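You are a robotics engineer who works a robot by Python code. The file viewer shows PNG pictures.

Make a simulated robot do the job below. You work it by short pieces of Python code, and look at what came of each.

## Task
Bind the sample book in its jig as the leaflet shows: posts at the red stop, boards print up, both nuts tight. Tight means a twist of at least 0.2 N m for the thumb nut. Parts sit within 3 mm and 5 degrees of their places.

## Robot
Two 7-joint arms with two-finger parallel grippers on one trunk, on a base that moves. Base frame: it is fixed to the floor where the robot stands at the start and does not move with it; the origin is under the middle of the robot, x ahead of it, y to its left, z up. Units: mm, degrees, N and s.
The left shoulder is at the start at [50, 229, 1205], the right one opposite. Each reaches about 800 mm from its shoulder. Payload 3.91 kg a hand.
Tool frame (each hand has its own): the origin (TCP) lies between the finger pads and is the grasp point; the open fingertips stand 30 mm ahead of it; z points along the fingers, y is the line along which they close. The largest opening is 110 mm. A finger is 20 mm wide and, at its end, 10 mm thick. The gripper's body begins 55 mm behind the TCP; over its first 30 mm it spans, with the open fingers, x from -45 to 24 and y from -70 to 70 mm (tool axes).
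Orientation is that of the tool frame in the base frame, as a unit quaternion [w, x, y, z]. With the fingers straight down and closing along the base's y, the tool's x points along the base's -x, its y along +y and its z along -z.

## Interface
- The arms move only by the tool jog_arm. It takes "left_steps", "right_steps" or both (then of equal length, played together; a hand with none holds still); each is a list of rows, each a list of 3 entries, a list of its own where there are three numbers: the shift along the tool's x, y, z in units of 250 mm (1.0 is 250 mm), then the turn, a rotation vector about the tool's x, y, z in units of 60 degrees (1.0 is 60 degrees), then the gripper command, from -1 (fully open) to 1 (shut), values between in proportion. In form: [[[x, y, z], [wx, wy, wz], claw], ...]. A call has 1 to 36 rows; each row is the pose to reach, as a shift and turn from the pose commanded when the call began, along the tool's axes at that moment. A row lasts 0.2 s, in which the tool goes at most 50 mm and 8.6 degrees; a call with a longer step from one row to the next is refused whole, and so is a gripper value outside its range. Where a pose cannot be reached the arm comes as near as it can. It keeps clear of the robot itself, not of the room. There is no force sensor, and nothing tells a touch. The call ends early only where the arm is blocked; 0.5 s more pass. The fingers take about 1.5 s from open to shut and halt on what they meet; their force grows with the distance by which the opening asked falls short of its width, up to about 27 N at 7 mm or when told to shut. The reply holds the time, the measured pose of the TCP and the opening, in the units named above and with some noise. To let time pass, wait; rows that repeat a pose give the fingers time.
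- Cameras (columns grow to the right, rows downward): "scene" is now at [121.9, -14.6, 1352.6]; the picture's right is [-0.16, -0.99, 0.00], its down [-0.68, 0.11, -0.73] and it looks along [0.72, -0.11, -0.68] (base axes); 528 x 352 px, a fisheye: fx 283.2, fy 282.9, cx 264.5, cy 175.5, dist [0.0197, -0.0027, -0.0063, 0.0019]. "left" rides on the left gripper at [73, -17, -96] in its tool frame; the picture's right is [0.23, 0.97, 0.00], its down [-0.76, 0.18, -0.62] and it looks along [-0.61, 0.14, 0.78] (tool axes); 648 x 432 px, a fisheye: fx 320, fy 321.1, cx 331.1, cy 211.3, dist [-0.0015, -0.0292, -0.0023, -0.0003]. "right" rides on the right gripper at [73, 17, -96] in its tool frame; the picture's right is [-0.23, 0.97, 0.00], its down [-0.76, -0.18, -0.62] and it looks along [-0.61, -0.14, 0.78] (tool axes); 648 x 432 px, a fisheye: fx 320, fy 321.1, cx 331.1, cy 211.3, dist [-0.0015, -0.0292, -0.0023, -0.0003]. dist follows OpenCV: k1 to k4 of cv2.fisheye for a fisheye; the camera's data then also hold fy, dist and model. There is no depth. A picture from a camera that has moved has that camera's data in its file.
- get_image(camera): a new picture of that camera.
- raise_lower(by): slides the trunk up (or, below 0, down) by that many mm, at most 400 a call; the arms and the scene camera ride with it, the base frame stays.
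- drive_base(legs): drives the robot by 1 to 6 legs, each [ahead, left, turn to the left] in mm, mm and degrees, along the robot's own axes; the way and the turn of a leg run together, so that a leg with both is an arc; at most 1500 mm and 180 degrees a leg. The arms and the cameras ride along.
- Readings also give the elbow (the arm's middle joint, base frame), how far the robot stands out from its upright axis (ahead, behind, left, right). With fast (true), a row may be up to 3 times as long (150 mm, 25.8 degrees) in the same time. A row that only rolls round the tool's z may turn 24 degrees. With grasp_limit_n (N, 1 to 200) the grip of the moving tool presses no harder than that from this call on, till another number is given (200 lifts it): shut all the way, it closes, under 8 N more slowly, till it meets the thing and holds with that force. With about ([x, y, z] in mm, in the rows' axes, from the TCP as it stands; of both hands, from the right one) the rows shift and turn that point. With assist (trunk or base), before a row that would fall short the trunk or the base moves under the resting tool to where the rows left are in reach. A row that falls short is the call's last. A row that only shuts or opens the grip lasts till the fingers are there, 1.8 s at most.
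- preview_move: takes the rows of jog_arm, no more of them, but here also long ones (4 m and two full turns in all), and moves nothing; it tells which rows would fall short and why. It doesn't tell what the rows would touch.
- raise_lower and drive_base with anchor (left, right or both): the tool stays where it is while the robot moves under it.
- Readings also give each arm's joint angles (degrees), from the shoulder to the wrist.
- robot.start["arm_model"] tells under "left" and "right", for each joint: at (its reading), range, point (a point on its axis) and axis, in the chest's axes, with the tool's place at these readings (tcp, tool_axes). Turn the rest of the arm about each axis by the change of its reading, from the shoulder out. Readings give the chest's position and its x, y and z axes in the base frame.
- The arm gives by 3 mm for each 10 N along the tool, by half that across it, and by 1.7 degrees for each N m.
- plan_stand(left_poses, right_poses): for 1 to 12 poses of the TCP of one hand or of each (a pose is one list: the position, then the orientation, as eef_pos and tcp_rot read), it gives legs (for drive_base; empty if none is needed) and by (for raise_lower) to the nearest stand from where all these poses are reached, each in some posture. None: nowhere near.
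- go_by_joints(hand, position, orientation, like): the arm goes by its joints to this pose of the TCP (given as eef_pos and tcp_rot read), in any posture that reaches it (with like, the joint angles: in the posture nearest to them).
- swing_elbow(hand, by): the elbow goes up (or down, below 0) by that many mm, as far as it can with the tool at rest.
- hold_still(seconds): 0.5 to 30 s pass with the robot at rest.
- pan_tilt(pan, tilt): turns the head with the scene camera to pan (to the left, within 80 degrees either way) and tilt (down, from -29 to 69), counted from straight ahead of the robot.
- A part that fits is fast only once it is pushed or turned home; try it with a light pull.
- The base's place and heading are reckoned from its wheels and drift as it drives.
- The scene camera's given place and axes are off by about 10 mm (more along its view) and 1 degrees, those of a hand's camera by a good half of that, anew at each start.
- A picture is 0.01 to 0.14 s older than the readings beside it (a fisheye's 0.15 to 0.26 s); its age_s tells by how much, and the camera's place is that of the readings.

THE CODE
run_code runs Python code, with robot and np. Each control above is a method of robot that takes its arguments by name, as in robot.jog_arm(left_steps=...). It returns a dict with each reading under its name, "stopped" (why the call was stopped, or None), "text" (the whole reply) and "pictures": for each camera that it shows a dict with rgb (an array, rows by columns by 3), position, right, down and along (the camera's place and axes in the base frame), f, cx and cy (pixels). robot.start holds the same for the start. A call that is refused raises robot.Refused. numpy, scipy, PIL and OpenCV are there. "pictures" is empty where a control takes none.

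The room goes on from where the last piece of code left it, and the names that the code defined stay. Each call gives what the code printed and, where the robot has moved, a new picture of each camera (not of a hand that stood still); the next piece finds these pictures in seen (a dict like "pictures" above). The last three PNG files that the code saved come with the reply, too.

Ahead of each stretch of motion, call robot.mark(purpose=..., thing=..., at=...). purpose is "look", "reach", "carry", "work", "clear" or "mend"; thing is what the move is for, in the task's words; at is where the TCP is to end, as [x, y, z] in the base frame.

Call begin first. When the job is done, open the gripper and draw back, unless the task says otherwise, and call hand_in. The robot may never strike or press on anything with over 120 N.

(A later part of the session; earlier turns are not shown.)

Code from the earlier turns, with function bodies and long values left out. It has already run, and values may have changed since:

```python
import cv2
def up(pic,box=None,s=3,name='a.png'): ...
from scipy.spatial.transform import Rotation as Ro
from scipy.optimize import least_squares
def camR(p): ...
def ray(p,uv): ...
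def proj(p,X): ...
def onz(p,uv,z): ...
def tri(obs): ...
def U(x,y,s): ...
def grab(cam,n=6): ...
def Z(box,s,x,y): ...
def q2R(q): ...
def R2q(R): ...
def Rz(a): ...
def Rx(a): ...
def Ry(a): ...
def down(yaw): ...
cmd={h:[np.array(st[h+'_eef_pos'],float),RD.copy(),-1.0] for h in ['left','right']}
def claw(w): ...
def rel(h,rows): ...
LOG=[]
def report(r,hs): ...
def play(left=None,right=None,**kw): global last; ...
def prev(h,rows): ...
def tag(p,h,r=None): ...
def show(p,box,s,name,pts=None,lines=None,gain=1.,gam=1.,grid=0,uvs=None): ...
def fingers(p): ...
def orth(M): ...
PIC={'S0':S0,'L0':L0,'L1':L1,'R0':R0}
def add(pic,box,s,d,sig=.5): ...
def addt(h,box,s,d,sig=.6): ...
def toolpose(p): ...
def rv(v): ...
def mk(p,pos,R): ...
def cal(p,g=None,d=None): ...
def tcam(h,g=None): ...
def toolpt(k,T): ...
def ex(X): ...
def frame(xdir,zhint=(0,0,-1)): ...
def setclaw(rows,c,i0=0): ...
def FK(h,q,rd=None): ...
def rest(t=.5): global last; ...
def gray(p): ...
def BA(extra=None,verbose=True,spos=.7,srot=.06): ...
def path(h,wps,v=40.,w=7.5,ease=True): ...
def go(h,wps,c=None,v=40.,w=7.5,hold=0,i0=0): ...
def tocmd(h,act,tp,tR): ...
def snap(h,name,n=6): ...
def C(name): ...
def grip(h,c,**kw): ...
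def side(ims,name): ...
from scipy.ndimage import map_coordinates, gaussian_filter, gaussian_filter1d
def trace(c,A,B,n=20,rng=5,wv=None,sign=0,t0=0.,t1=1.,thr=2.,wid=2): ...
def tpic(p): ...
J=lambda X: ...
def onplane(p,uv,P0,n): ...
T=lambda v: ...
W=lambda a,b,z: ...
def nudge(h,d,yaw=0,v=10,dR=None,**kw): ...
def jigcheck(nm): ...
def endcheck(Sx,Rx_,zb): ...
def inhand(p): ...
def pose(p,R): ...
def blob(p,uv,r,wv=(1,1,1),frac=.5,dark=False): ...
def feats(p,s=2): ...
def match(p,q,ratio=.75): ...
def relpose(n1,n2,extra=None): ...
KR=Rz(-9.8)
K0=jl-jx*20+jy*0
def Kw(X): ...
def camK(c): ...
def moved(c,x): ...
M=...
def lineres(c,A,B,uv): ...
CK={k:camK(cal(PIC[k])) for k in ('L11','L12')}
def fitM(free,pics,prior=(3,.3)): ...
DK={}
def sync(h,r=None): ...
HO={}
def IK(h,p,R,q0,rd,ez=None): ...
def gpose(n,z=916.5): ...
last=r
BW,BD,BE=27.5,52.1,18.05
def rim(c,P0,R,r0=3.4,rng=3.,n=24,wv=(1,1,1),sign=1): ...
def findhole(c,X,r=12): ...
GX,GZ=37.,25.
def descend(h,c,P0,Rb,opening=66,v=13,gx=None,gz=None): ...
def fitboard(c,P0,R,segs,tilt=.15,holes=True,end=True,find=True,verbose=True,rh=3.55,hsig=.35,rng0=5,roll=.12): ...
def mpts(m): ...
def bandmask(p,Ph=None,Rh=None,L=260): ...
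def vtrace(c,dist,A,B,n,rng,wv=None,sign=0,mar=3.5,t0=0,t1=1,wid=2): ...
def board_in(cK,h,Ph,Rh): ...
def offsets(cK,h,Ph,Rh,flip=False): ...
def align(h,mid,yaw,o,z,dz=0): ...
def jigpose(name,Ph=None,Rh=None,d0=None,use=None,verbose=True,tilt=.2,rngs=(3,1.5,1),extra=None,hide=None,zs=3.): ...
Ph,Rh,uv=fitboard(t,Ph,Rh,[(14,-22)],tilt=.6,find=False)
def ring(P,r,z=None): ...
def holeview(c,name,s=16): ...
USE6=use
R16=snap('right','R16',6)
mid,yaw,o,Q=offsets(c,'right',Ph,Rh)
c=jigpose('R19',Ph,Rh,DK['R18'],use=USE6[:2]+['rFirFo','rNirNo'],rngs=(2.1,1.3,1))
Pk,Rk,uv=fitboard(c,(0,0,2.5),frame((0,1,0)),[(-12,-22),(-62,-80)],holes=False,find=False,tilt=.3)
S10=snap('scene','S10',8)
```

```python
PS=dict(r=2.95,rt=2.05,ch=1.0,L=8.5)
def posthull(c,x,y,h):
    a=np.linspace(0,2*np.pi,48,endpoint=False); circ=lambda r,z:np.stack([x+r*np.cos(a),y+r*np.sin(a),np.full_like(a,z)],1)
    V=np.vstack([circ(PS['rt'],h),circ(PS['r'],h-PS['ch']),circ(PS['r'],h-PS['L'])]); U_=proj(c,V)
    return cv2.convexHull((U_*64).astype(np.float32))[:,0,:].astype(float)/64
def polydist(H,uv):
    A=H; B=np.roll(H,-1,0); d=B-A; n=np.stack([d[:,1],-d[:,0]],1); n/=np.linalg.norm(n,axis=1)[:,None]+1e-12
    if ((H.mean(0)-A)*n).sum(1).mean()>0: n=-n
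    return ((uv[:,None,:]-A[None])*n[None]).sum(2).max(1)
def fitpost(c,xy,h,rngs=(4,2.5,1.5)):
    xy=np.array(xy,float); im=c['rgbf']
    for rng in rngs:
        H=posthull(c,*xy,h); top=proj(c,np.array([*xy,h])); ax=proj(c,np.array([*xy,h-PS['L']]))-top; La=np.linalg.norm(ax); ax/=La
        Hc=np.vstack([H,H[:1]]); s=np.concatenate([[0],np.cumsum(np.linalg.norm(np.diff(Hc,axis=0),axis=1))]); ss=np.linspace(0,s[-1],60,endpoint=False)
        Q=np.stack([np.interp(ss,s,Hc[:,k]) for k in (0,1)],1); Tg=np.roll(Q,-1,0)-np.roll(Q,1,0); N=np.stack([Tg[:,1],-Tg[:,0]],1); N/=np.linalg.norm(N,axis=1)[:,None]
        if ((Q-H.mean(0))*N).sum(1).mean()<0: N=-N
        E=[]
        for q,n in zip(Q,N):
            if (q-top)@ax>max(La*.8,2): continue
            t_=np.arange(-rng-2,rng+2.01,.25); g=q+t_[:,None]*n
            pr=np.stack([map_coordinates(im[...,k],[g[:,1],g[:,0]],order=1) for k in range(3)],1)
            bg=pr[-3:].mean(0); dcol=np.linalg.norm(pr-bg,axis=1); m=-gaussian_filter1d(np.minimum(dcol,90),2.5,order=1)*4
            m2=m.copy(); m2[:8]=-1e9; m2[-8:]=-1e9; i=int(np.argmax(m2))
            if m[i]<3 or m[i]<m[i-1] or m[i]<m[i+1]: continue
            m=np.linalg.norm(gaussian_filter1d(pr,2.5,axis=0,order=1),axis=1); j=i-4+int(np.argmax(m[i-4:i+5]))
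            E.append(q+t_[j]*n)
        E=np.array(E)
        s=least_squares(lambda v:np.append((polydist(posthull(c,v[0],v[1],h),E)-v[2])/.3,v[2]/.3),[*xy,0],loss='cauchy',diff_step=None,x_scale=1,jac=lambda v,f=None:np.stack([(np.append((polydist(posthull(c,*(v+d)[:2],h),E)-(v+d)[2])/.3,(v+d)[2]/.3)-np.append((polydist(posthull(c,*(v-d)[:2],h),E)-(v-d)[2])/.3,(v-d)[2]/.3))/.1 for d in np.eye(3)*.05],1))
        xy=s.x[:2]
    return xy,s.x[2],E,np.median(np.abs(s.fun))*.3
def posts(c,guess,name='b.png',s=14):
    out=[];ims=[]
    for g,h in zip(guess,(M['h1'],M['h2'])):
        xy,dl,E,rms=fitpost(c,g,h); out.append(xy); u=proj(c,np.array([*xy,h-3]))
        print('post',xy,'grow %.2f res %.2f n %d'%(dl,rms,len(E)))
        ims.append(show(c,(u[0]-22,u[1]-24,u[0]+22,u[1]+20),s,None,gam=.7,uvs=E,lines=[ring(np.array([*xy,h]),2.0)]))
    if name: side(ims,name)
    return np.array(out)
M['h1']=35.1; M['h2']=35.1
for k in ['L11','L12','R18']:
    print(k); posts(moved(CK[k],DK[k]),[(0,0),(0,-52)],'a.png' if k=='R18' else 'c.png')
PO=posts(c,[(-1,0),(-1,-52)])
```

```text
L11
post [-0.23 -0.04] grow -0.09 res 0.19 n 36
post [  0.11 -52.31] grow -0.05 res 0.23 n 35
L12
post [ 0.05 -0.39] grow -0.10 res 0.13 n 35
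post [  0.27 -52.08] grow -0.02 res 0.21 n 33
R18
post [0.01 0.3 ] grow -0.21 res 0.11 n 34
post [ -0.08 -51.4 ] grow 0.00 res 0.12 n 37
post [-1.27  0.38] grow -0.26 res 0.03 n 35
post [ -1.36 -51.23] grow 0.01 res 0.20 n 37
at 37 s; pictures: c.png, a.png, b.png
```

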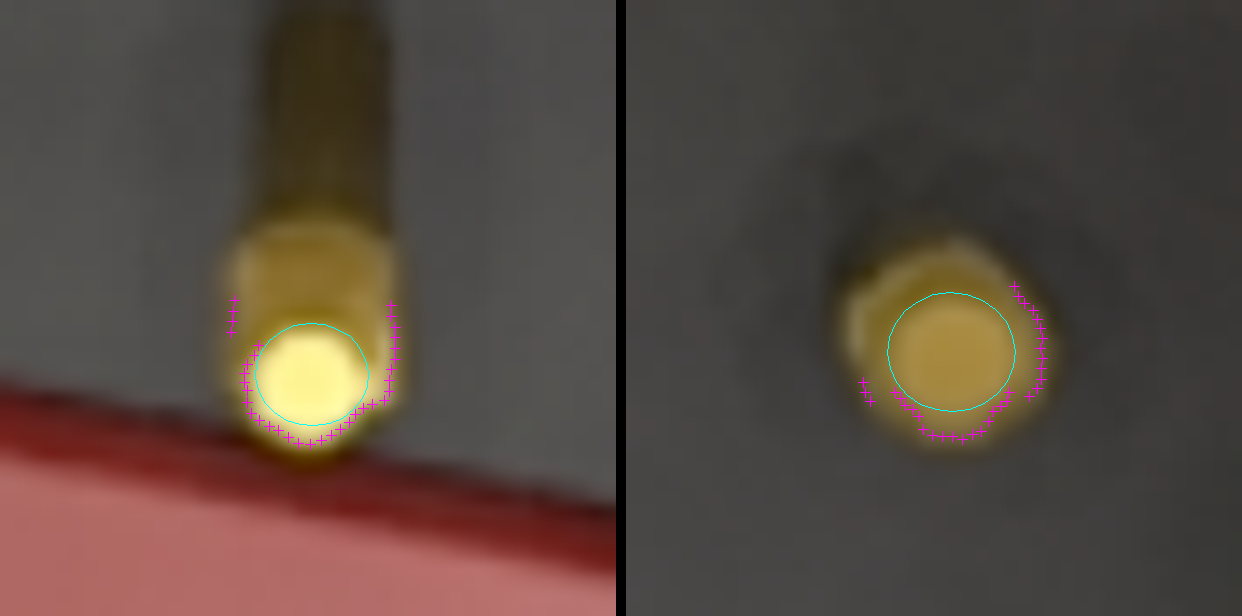

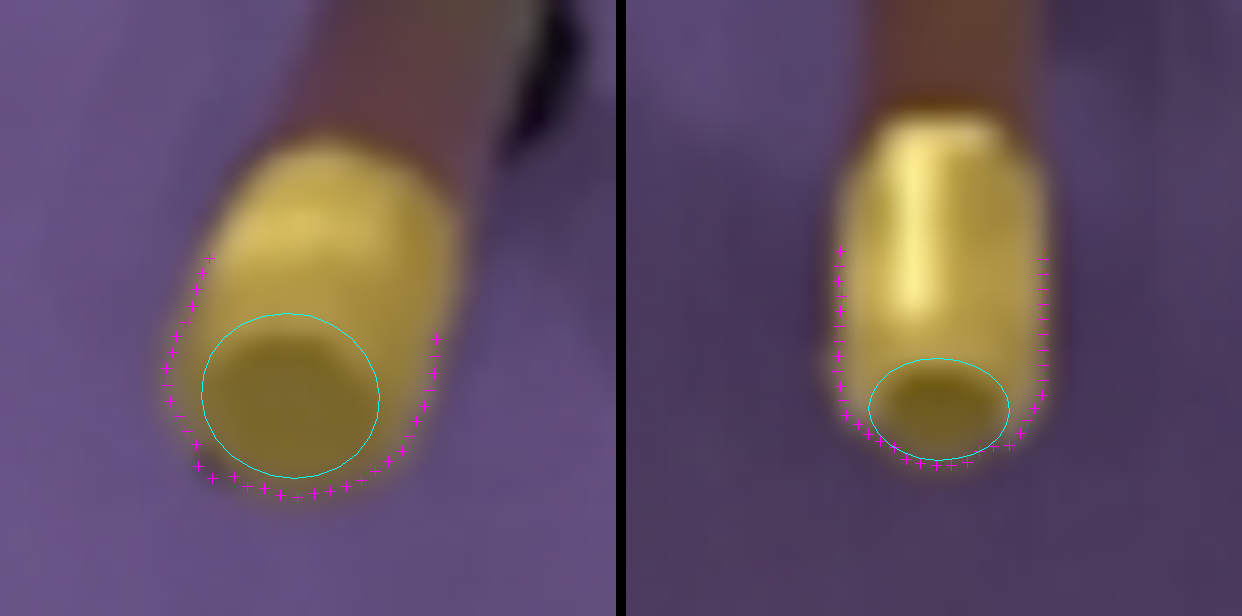

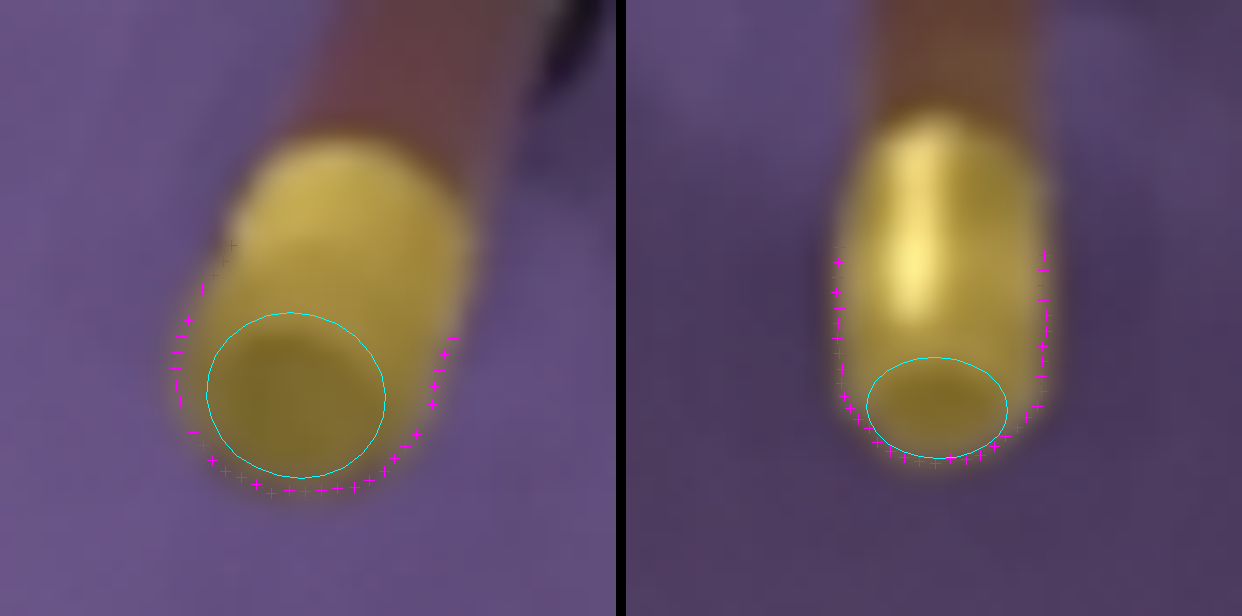

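```python
PCAL=np.array([[0,-.3],[0.08,-.6]]); PO=PO+PCAL; print(PO)
def arc(h,pts,R1,rad=25,v=42,vend=14,vstart=20,lend=14,lstart=15):
    """rounded way through pts; turn spread over the middle; slow at both ends"""
    P=[cmd[h][0]]+[np.array(p,float) for p in pts]; D=[P[0]]
    for a,b,c_ in zip(P[:-2],P[1:-1],P[2:]):
        la,lc=np.linalg.norm(b-a),np.linalg.norm(c_-b); r1=min(rad,la*.5); r2=min(rad,lc*.5)
        s0=b+(a-b)/la*r1; s1=b+(c_-b)/lc*r2
        D+=list(np.linspace(D[-1],s0,max(2,int(np.linalg.norm(s0-D[-1])/4)+1))[1:])
        D+=[(1-t)**2*s0+2*t*(1-t)*b+t*t*s1 for t in np.linspace(0,1,9)[1:]]
    D+=list(np.linspace(D[-1],P[-1],max(2,int(np.linalg.norm(P[-1]-D[-1])/4)+1))[1:])
    D=np.array(D); s=np.concatenate([[0],np.cumsum(np.linalg.norm(np.diff(D,axis=0),axis=1))]); L=s[-1]
    R0_=cmd[h][1]; w=Ro.from_matrix(R0_.T@R1).as_rotvec(); f=np.clip((s-lstart)/max(L-lstart-lend,1e-6),0,1)
    vv=np.minimum(v,np.minimum(vstart+np.maximum(s-lstart,0)*.6,vend+np.maximum(L-s-lend,0)*.6))
    return [(D[i],R0_@Ro.from_rotvec(w*f[i]).as_matrix(),vv[i]) for i in range(1,len(D))]
HZ=894.8
def toboard(n,opening=66):
    g,Rp=gpose(n,HZ+30+30); p=cmd['right'][0]; zc=990
    robot.mark(purpose='reach',thing=n+' board',at=[float(g[0]),float(g[1]),HZ+25])
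    d=g-p; d[2]=0; d/=np.linalg.norm(d)
    rows=go('right',arc('right',[[p[0],p[1],zc],[g[0],g[1],zc],g],Rp,rad=22,v=44),c=claw(opening))
    rr=robot.preview_move(right_steps=rel('right',rows))
    if 'every row' not in rr['text']: print(rr['text']); return None
    r=play(right=rows); pic=snap('right','h_'+n,6); c=cal(pic); a,b_=HO[n]; a=a.copy(); a[2]=HZ
    P0,Rb,uv=fitboard(c,a,frame(HO[n][0]-b_),[(14,-25)]+([(-70,-80)] if n!='pink' else []))
    show(c,(130,0,500,300),3,'a.png',uvs=uv,gam=.7,lines=fingers(c)); print('in tool',c['tR'].T@(P0-c['tp']))
    return c,P0,Rb
res=toboard('blue')
```

```text
[[ -1.27   0.08]
 [ -1.28 -51.83]]
right pos [ 777.4 -518.2  953.9] err [ 1.11 -1.02 -0.9 ] rot err [0.1  0.24 0.17] w 65.9 q [66.9, 66.4, -63.3, 46.3, -100.0, 87.7, -76.7]
t 41.0 stopped None chest [83.0, -158.7, 1207.8] base [81.0, -159.4, 27.2]
board [ 779.68 -478.98  893.  ] yaw 81.97 z [ 0.05 -0.03] rh 3.58 [(0.08, 0.04, 13), (0.24, 0.01, 3), (0.01, 0.05, 13), (0.04, 0.09, 3), (0.15, 0.06, 14), (0.01, 0.08, 24), (-0.01, 0.1, 24)]
in tool [39.   -3.16 61.  ]
at 41 s; pictures: scene, right, a.png
```

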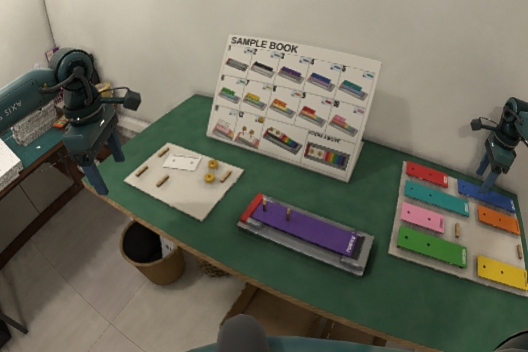

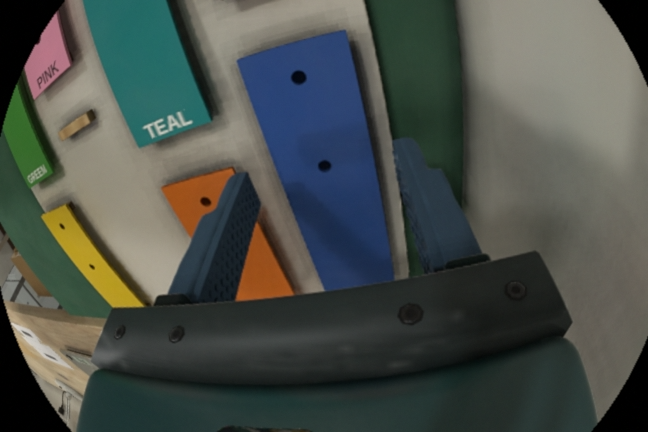

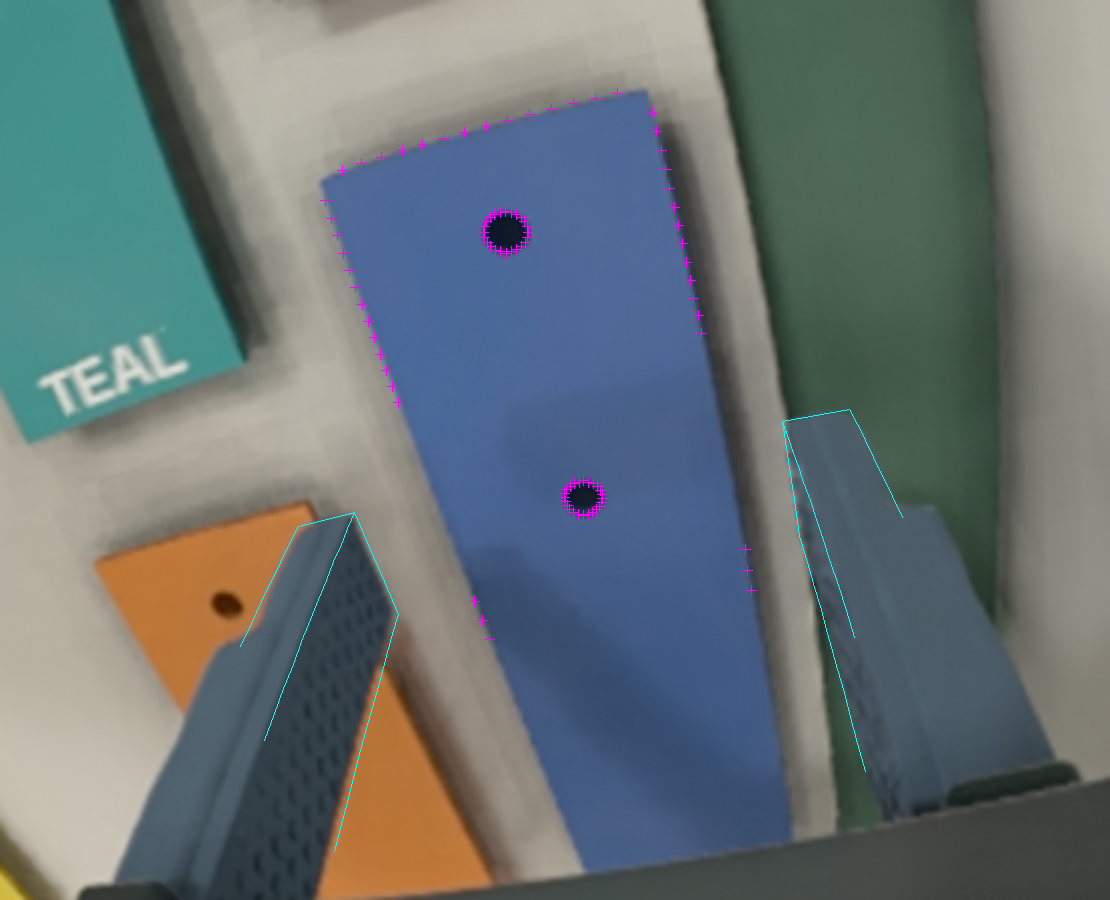

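```python
c,P0,Rb=res
print('table far edge',onz(c,[Z((130,0),3,990,400)],878)[0]-c['tp'])
def pick(n,res,opening=66):
    global Ph,Rh
    c,P0,Rb=res
    descend('right',c,P0,Rb,opening,v=15,gz=25.3)
    t=tpic(snap('right','g_'+n,4)); fre=[(14,-22)]+([(-62,-85)] if n not in ('pink','red') else [(-62,-78)])
    Ph,Rh,uv=fitboard(t,(GX,0,GZ),np.eye(3),fre,tilt=.4)
    p,R,c0=cmd['right']
    if not(23.3<Ph[2]<26.3) or abs(Ph[1])>3:
        show(t,(150,0,480,310),3,'a.png',uvs=uv,gam=.7); print('NOT CLOSED'); return False
    grip('right',1.)
    t=tpic(snap('right','c_'+n,6)); Ph,Rh,uv=fitboard(t,Ph,np.eye(3),[(14,-22)],tilt=.4)
    show(t,(150,0,480,310),3,'a.png',uvs=uv,gam=.7); return True
ok=pick('blue',res)
```

```text
table far edge [ 76.79 -26.92 -75.9 ]
right pos [ 773.3 -513.5  918.5] err [-0.1   1.09 -0.7 ] rot err [ 0.01  0.16 -0.16] w 65.9 q [62.4, 65.6, -63.6, 45.6, -98.4, 83.2, -76.7]
t 42.3 stopped None chest [83.1, -158.7, 1207.8] base [81.0, -159.4, 27.2]
board [39.45  1.6  26.01] yaw -0.22 z [-0.11  0.14] rh 3.62 [(0.09, 0.04, 12), (0.18, 0.03, 7), (0.02, 0.05, 12), (-0.05, 0.08, 7), (0.23, 0.03, 14), (0.02, 0.08, 24), (-0.08, 0.21, 24)]
right pos [ 773.3 -513.5  918.5] err [-0.1   1.09 -0.7 ] rot err [ 0.01  0.16 -0.16] w 53.8 q [62.4, 65.6, -63.6, 45.7, -98.5, 83.2, -76.6]
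t 43.3 stopped None chest [83.1, -158.7, 1207.8] base [81.0, -159.4, 27.2]
board [38.38 -1.03 24.34] yaw -0.88 z [-0.26  0.08] rh 3.62 [(0.12, 0.05, 12), (0.02, 0.05, 12), (0.21, 0.03, 14), (0.03, 0.08, 24), (-0.02, 0.1, 24)]
at 43 s; pictures: scene, right, a.png
```

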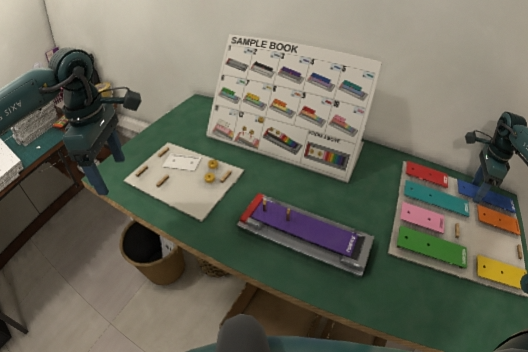

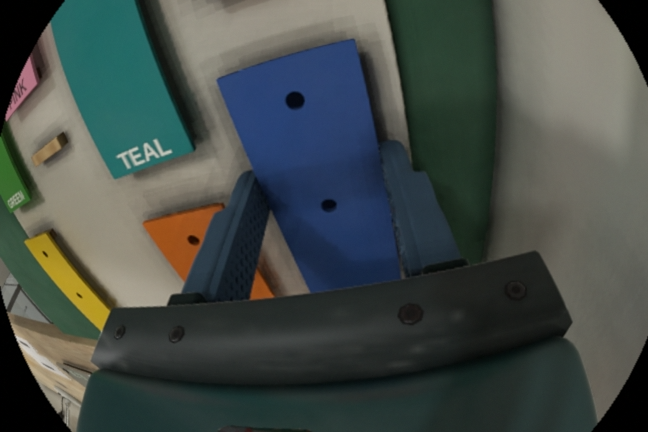

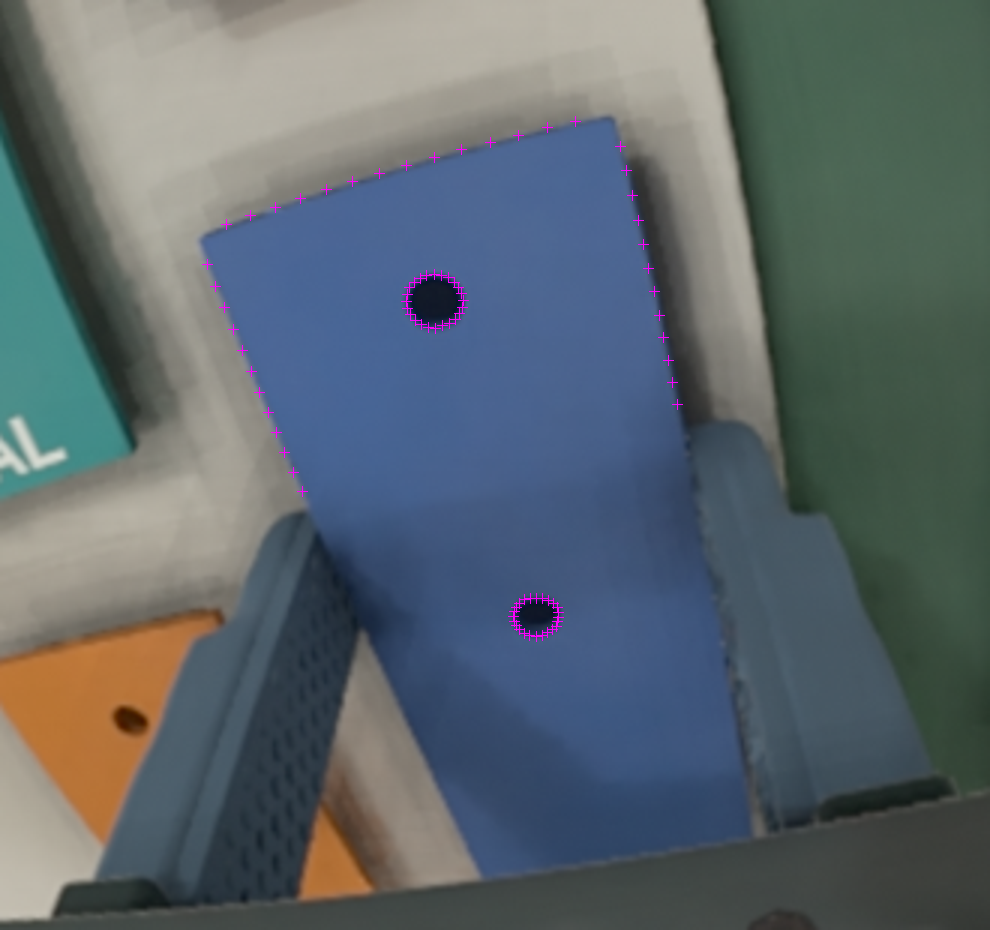

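```python
def bias(k,h='right'):
    p=PIC[k]; cc=moved(CK[k],DK[k]); _,_,o_,Qt=board_in(cc,h,np.zeros(3),np.eye(3))
    return o_-KR.T@(p['cp']-K0),np.degrees(Ro.from_matrix(Qt@(KR.T@p['cR']).T).as_rotvec())
for k in ['R13','R16','R17','R18']: print(k,*bias(k))
BIAS=[np.array([1.3,1.0,-1.5]),-.4]
def pyaw(): d=PO[0]-PO[1]; return np.degrees(np.arctan2(-d[0],d[1]))
def target(z):
    yb=np.degrees(np.arctan2(Rh[1,0],Rh[0,0]))
    Rt=down(-90+pyaw()+yb); o=np.array([*PO.mean(0),z])-Rt@(Ph-Rh[:,0]*BD/2)
    return K0+KR@(o-BIAS[0]),Rz(-BIAS[1])@KR@Rt
def measure(name,stack,refit=True,use=None):
    global Ph,Rh,mid,yaw,o
    p=snap('right',name,6); t=tpic(p)
    if refit: Ph,Rh,uv=fitboard(t,Ph,Rh,[(14,-22)],tilt=.6,find=False,rng0=2)
    d0=np.concatenate([BIAS[0]-KR.T@(p['tp']-p['cp']),[.1,.07,-.1]])
    c=jigpose(name,Ph,Rh,d0,use=use or ['cFcF2','cNcN2','rFirFo','rNirNo','rFirNi'],rngs=(2.1,1.3,1),hide=stack)
    mid,yaw,o,Q=offsets(c,'right',Ph,Rh); print('OFF',mid[:2]-PO.mean(0),'yaw %.2f'%(yaw-pyaw()),'z %.1f'%mid[2],'bias',*bias(name))
    ims=[]
    for xy in PO:
        X=np.array([*xy,35.1]); u=proj(c,X); ims.append(show(c,(u[0]-20,u[1]-18,u[0]+20,u[1]+22),12,None,gam=.55,lines=[ring(X,2.0)]))
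    side([show(c,(170,0,450,260),3,None,gam=.7,uvs=c['uvs'])]+ims[:1],'a.png')
    return c
def carry(n,stack,z=42.):
    tp,tR=target(z); p=cmd['right'][0]; zc=tp[2]+26
    robot.mark(purpose='carry',thing=n+' board',at=[float(tp[0]),float(tp[1]),float(tp[2]-z+stack+6)])
    rows=go('right',arc('right',[[p[0],p[1],p[2]+42],[tp[0],tp[1],zc],tp],tR,rad=22,v=42,vend=9,lend=13))
    rr=robot.preview_move(right_steps=rel('right',rows))
    if 'every row' not in rr['text']: print(rr['text']); return None
    play(right=rows); return measure('a_'+n,stack)
c=carry('blue',2.3)
```

```text
R13 [ 1.56 -1.08 -1.1 ] [ 0.15 -0.11 -0.22]
R16 [ 1.11  1.09 -3.62] [-0.13  0.03 -0.44]
R17 [ 1.06  1.24 -1.69] [-0.16  0.06 -0.47]
R18 [ 1.31  0.39 -0.63] [-0.02  0.07 -0.36]
right pos [540.6 -30.7 965. ] err [ 0.51  0.27 -1.22] rot err [ 0.16 -0.01 -0.01] w 53.8 q [68.7, 27.2, -71.6, 95.9, -108.1, 99.6, 11.6]
t 47.4 stopped None chest [83.1, -158.7, 1208.1] base [81.0, -159.4, 27.2]
board [38.43 -0.98 24.07] yaw -0.81 z [0.03 0.11] rh 3.65 [(0.04, 0.04, 12), (0.01, 0.17, 12), (0.07, 0.13, 14), (0.02, 0.06, 24), (-0.02, 0.07, 24)]
jig [ 0.71 -0.12 -1.07  0.15  0.06 -0.2 ] +- [0.65 0.54 0.29] {'cFcF2': (-0.01, 0.11, 41), 'cNcN2': (-0.01, 0.09, 12), 'rFirNi': (-0.06, 0.06, 16), 'rFirFo': (-0.06, 0.02, 4), 'rNirNo': (0.06, 0.04, 4)}
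hole1 [-1.89 -0.06 41.44] hole2 [ -1.77 -52.16  41.09] yaw 0.13 tilt [0.   0.39]
OFF [-0.56 -0.24] yaw 0.14 z 41.3 bias [ 0.81  0.56 -2.46] [ 0.37  0.1  -0.19]
at 47 s; pictures: scene, right, a.png
```

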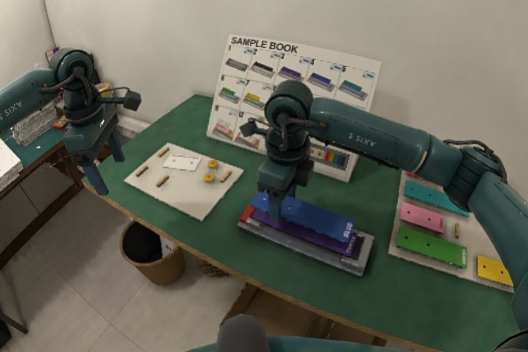

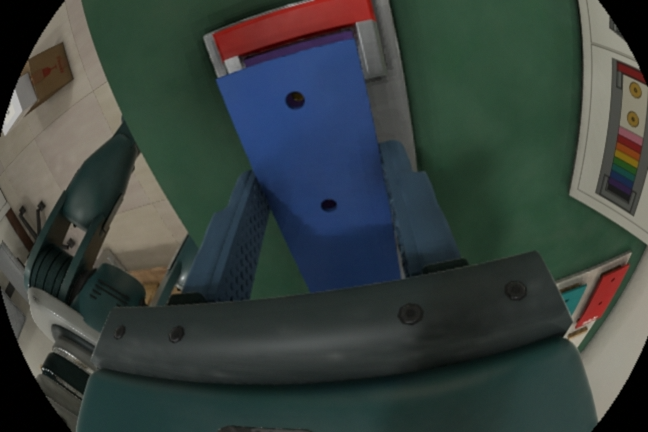

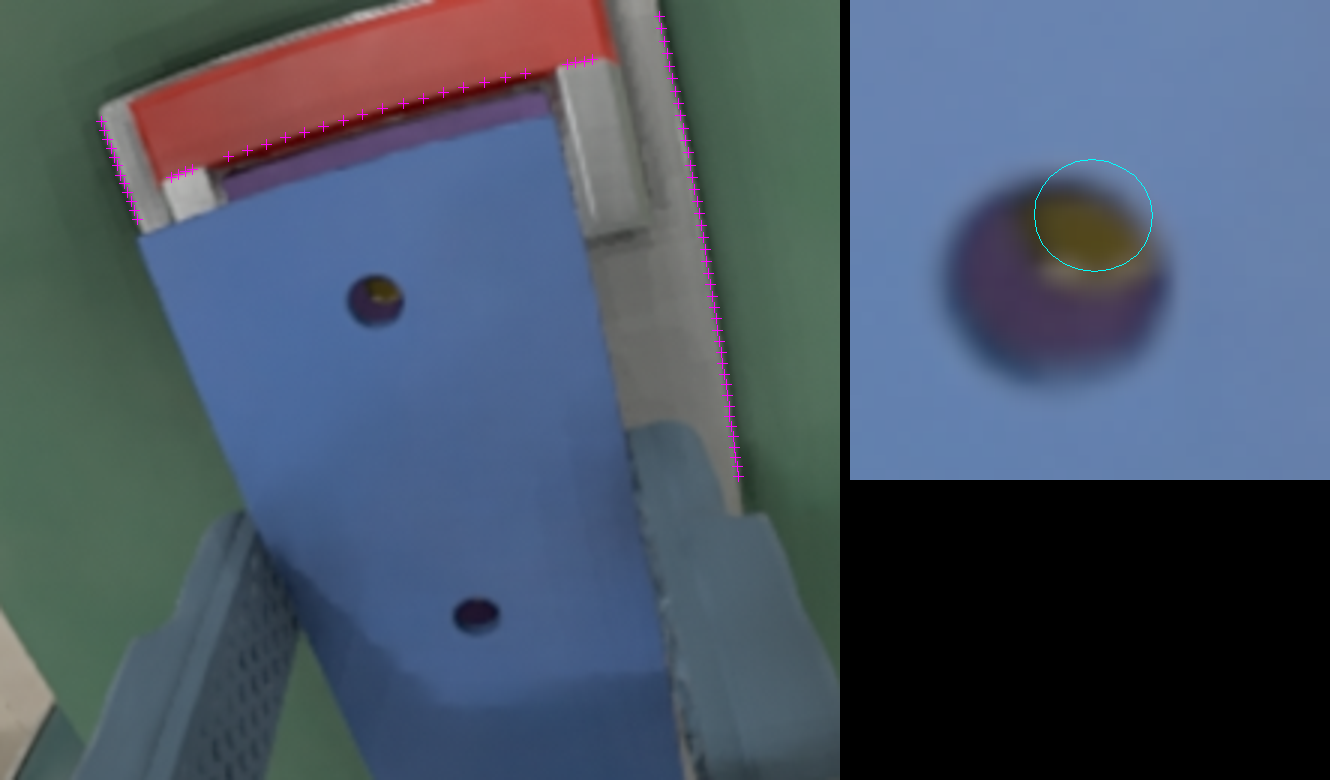

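```python
def thread(n,stack,z=31.5):
    d=PO.mean(0)-mid[:2]; dz=z-mid[2]; e0=np.array(last['right_eef_pos'])-cmd['right'][0]
    p=cmd['right'][0]+KR@[d[0],d[1],0]; R=Rz(-(yaw-pyaw()))@cmd['right'][1]
    play(right=go('right',[(p+[0,0,dz*.25],R,3.5),(p+[0,0,dz],R,6)]))
    c=measure('t_'+n+str(len(LOG)),stack,refit=False)
    return mid[2]<z+2.0
def lower(n,stack):
    global PO
    z=stack+(30-Ph[2])+0.6; d=(PO.mean(0)-mid[:2])*.7
    nudge('right',KR@[d[0],d[1],0]+[0,0,z-mid[2]],v=11)
    c=measure('l_'+n,stack,refit=False,use=['cFcF2','cNcN2','rFirFo','rNirNo'])
    if mid[2]>z+2.5: print('NOT DOWN'); return False
    robot.mark(purpose='clear',thing=n+' board',at=(cmd['right'][0]+[0,0,50]).tolist())
    grip('right',claw(66)); return after(n,stack)
def after(n,stack):
    global PO
    snap('right','r_'+n,6)
    c=jigpose('r_'+n,Ph,Rh,DK['l_'+n],use=['cFcF2','cNcN2','rFirFo','rNirNo'],rngs=(2.1,1.3,1))
    Pk,Rk,uv=fitboard(c,(*PO[0],stack+2.3),frame((0,1,0)),[(-12,-22),(-62,-78)],holes=False,find=False,tilt=.5,rng0=4)
    PO=posts(c,PO-PCAL,s=9)+PCAL; print('posts',PO)
    show(c,(150,0,480,310),3,'a.png',gam=.7,uvs=np.vstack([c['uvs'],uv])); return True
if thread('blue',2.3): lower('blue',2.3)
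```

```text
right pos [540.1 -30.6 956.5] err [-0.58  0.23  0.04] rot err [ 0.16 -0.01  0.13] w 53.8 q [68.0, 27.4, -72.1, 95.6, -108.8, 98.6, 11.3]
t 48.5 stopped None chest [83.1, -158.6, 1208.1] base [81.0, -159.4, 27.2]
jig [ 1.56 -0.54 -1.62  0.06  0.08 -0.18] +- [0.62 0.48 0.28] {'cFcF2': (-0.0, 0.09, 39), 'cNcN2': (0.02, 0.18, 39), 'rFirNi': (-0.04, 0.05, 16), 'rFirFo': (-0.01, 0.05, 4), 'rNirNo': (0.08, 0.03, 4)}
hole1 [-1.53 -0.72 32.37] hole2 [ -1.46 -52.82  32.21] yaw 0.07 tilt [-0.01  0.18]
OFF [-0.22 -0.89] yaw 0.08 z 32.3 bias [ 0.59 -0.24 -1.62] [ 0.15  0.12 -0.1 ]
right pos [540.9 -30.4 936.7] err [-0.04 -0.15  3.7 ] rot err [ 0.06 -0.25  0.13] w 53.8 q [66.2, 27.1, -73.5, 94.5, -110.9, 96.2, 10.6]
t 49.7 stopped None chest [81.7, -158.1, 1208.1] base [81.0, -159.4, 27.2]
jig [ 0.99  0.29 -4.29  0.04  0.07 -0.24] +- [0.55 0.39 0.25] {'cFcF2': (0.0, 0.12, 33), 'cNcN2': (-0.01, 0.21, 41), 'rFirFo': (-0.0, 0.04, 4), 'rNirNo': (0.0, 0.05, 4)}
hole1 [-1.34  0.49  9.99] hole2 [ -1.24 -51.61   9.73] yaw 0.10 tilt [0.21 0.29]
OFF [-0.02  0.31] yaw 0.11 z 9.9 bias [ 0.55  0.3  -0.61] [ 0.27 -0.11 -0.07]
right pos [541.6 -29.3 931.8] err [ 0.66  0.95 -1.2 ] rot err [0.03 0.32 0.05] w 66.0 q [66.0, 27.0, -73.5, 93.8, -110.7, 96.0, 10.0]
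t 50.6 stopped None chest [83.1, -158.5, 1207.1] base [81.0, -159.4, 27.2]
jig [ 1.86 -0.75 -3.35 -0.    0.09 -0.2 ] +- [0.53 0.36 0.25] {'cFcF2': (0.0, 0.09, 27), 'cNcN2': (-0.0, 0.22, 44), 'rFirFo': (0.06, 0.03, 4), 'rNirNo': (0.04, 0.03, 4)}
board [-0.74  0.48  5.3 ] yaw 90.19 z [ 0.  -0.1] rh 3.55 [(0.01, 0.01, 3), (-0.01, 0.06, 5), (-0.0, 0.06, 3), (0.12, 0.31, 5), (-0.0, 0.05, 14)]
post [0.06 0.27] grow -0.23 res 0.04 n 34
post [  0.02 -51.09] grow 0.37 res 0.13 n 37
posts [[  0.06  -0.03]
 [  0.1  -51.69]]
at 51 s; pictures: scene, right, b.png, a.png
```

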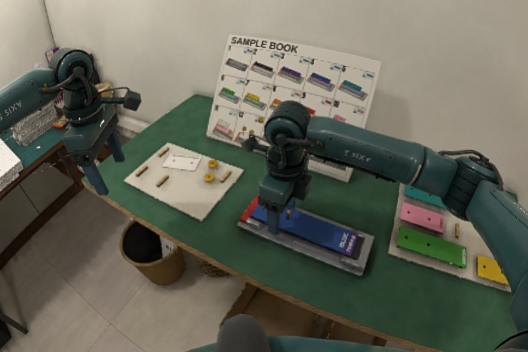

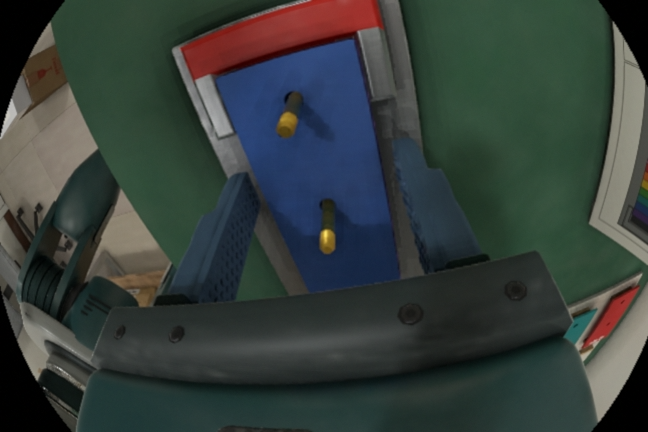

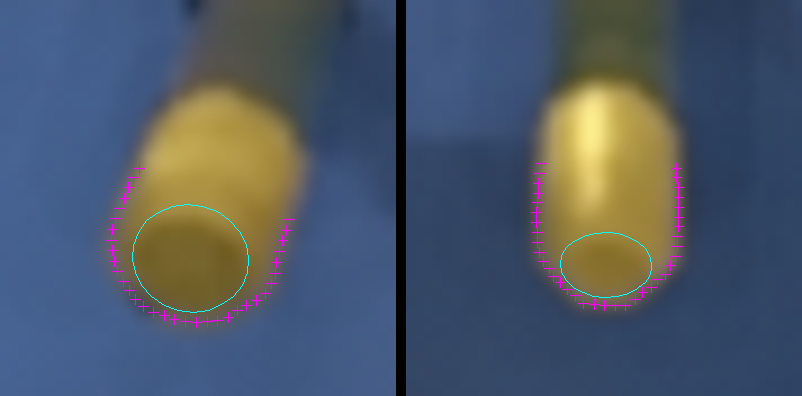

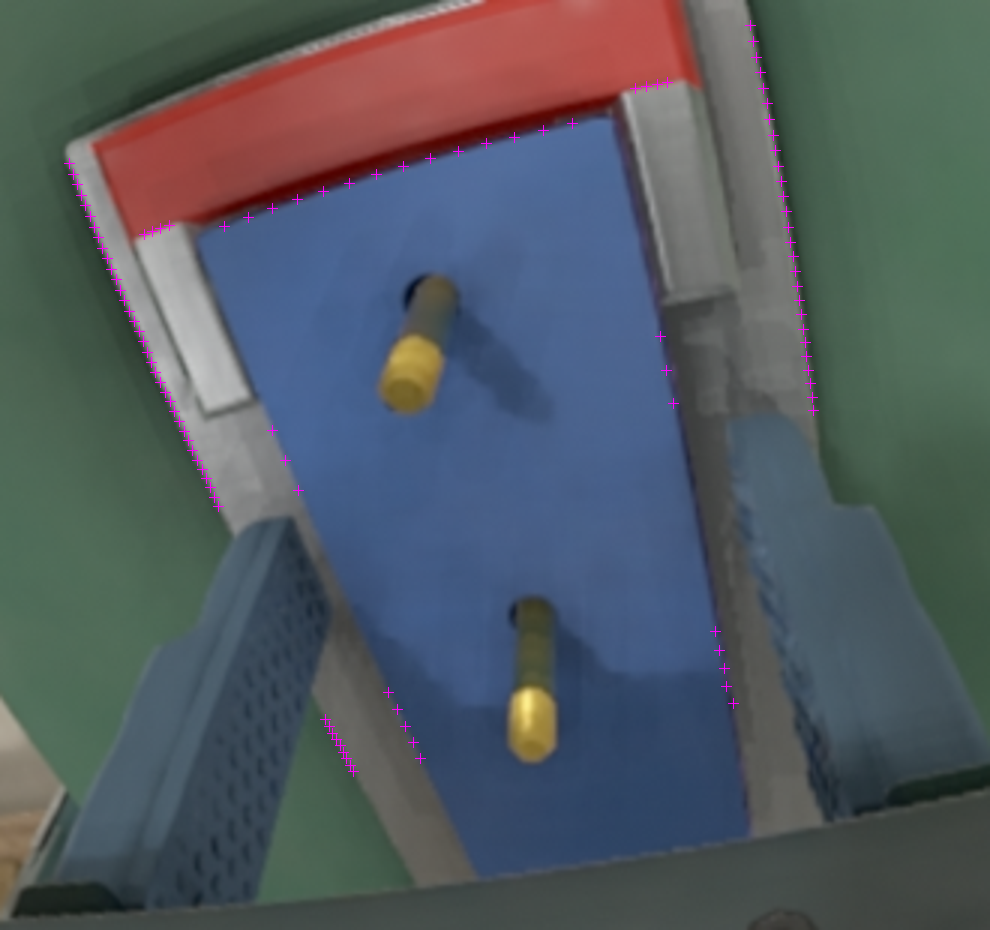

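```python
TIP=32.
def lower(n,stack):
    z=stack+(TIP-Ph[2])+0.9; d=(PO.mean(0)-mid[:2])*.6
    nudge('right',KR@[d[0],d[1],0]+[0,0,z-mid[2]],v=11)
    c=measure('l_'+n,stack,refit=False,use=['cFcF2','cNcN2','rFirFo','rNirNo'])
    if mid[2]>z+2.5: print('NOT DOWN'); return False
    robot.mark(purpose='clear',thing=n+' board',at=(cmd['right'][0]+[0,0,50]).tolist())
    grip('right',claw(66)); return after(n,stack)
def pick(n,res,opening=66):
    global Ph,Rh
    c,P0,Rb=res
    descend('right',c,P0,Rb,opening,v=15,gz=25.8)
    t=tpic(snap('right','g_'+n,4)); fre=[(14,-22)]+([(-62,-85)] if n not in ('pink','red') else [(-62,-78)])
    Ph,Rh,uv=fitboard(t,(GX,0,GZ),np.eye(3),fre,tilt=.4)
    if not(23.3<Ph[2]<27.6) or abs(Ph[1])>3:
        show(t,(150,0,480,310),3,'a.png',uvs=uv,gam=.7); print('NOT CLOSED'); return False
    grip('right',1.)
    t=tpic(snap('right','c_'+n,6)); Ph,Rh,uv=fitboard(t,Ph,np.eye(3),[(14,-22)],tilt=.4)
    show(t,(150,0,480,310),2.5,'c.png',uvs=uv,gam=.7); return 52<last['right_width']<56 and Ph[2]<27.8
for n in HO: HO[n]=[x+np.array([-1.5,1,0]) for x in HO[n]]
HZ=894.
BIAS=[np.array([.8,.3,-1.9]),-.2]
res=toboard('teal')
```

```text
right pos [ 719.8 -351.7  953.8] err [ 1.91 -0.76 -0.2 ] rot err [ 0.01  0.16 -0.35] w 66.0 q [63.1, 66.2, -64.1, 80.5, -100.4, 89.3, -43.9]
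t 53.8 stopped None chest [83.2, -158.5, 1207.1] base [81.0, -159.4, 27.2]
board [ 722.83 -314.49  891.52] yaw 82.01 z [ 0.03 -0.03] rh 3.58 [(0.07, 0.06, 13), (0.15, 0.06, 3), (0.04, 0.07, 13), (-0.0, 0.0, 3), (0.02, 0.21, 14), (0.01, 0.07, 24), (-0.01, 0.07, 24)]
in tool [37.17 -1.34 62.36]
at 54 s; pictures: scene, right, a.png
```

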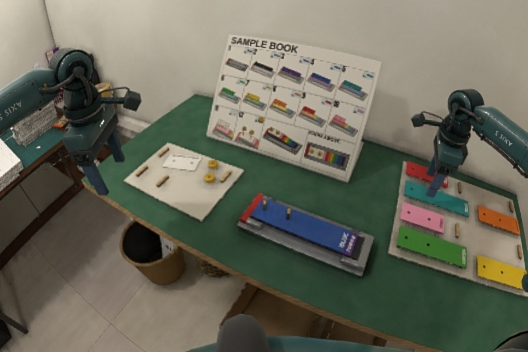

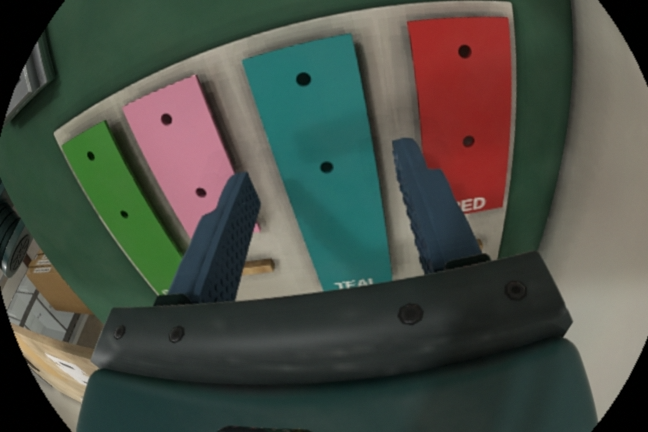

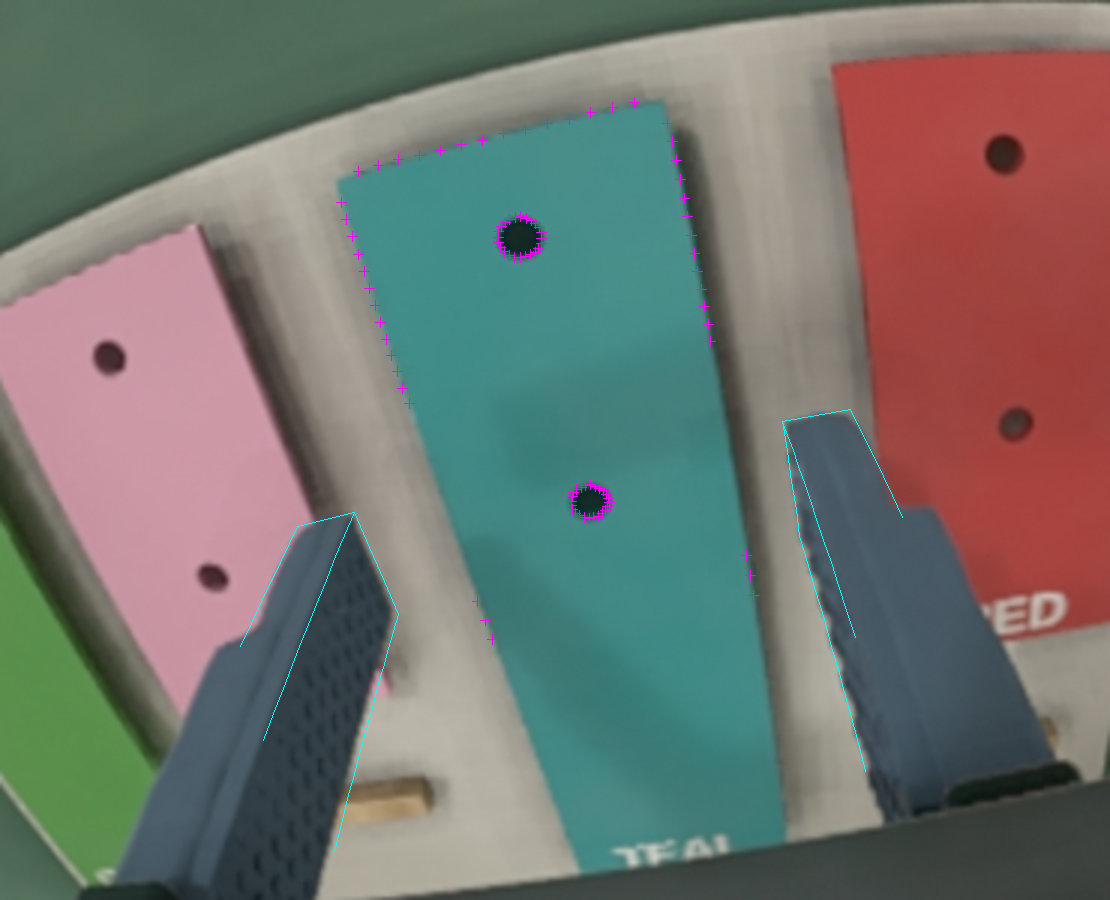

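```python
if pick('teal',res): c=carry('teal',5.4)
```

```text
right pos [ 714.6 -350.1  917.8] err [-1.18  0.27  0.28] rot err [ 0.16 -0.01  0.3 ] w 66.0 q [59.3, 65.4, -65.2, 79.7, -101.3, 84.4, -43.3]
t 55.1 stopped None chest [83.1, -158.5, 1207.1] base [81.0, -159.4, 27.2]
board [36.35  1.56 25.13] yaw 0.53 z [-0.14  0.11] rh 3.65 [(0.07, 0.03, 12), (0.13, 0.04, 7), (0.08, 0.04, 12), (-0.03, 0.07, 7), (0.03, 0.26, 14), (-0.0, 0.07, 24), (0.0, 0.08, 24)]
right pos [ 714.5 -350.   917.8] err [-1.28  0.37  0.28] rot err [ 0.17  0.15 -0.19] w 54.1 q [59.3, 65.4, -65.2, 79.7, -101.4, 84.4, -42.8]
t 56.2 stopped None chest [83.1, -158.5, 1207.1] base [81.0, -159.4, 27.2]
board [36.22 -0.78 23.2 ] yaw -0.48 z [-0.08  0.06] rh 3.64 [(0.09, 0.07, 12), (0.08, 0.07, 12), (0.03, 0.26, 14), (0.03, 0.08, 24), (-0.03, 0.08, 24)]
right pos [542.7 -29.3 966.3] err [ 0.24 -0.84  0.74] rot err [ 0.22 -0.26  0.06] w 54.1 q [68.9, 27.0, -71.7, 95.3, -108.3, 99.3, 10.9]
t 59.6 stopped None chest [83.0, -157.2, 1209.0] base [81.0, -159.4, 27.2]
board [36.4  -0.77 22.9 ] yaw -0.49 z [-0.02  0.08] rh 3.63 [(0.05, 0.09, 12), (-0.03, 0.07, 12), (0.19, 0.07, 14), (0.03, 0.14, 24), (-0.09, 0.21, 23)]
jig [ 1.12 -0.3  -2.58  0.14  0.06 -0.08] +- [0.65 0.54 0.29] {'cFcF2': (0.01, 0.08, 37), 'cNcN2': (0.02, 0.07, 13), 'rFirNi': (-0.01, 0.07, 16), 'rFirFo': (-0.01, 0.02, 4), 'rNirNo': (-0.03, 0.02, 4)}
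hole1 [ 0.52 -0.61 42.41] hole2 [  0.67 -52.71  42.09] yaw 0.17 tilt [0.13 0.35]
OFF [ 0.52 -0.8 ] yaw 0.13 z 42.2 bias [ 1.29 -0.83 -1.98] [ 0.37 -0.05 -0.09]
at 60 s; pictures: scene, right, c.png, a.png
```

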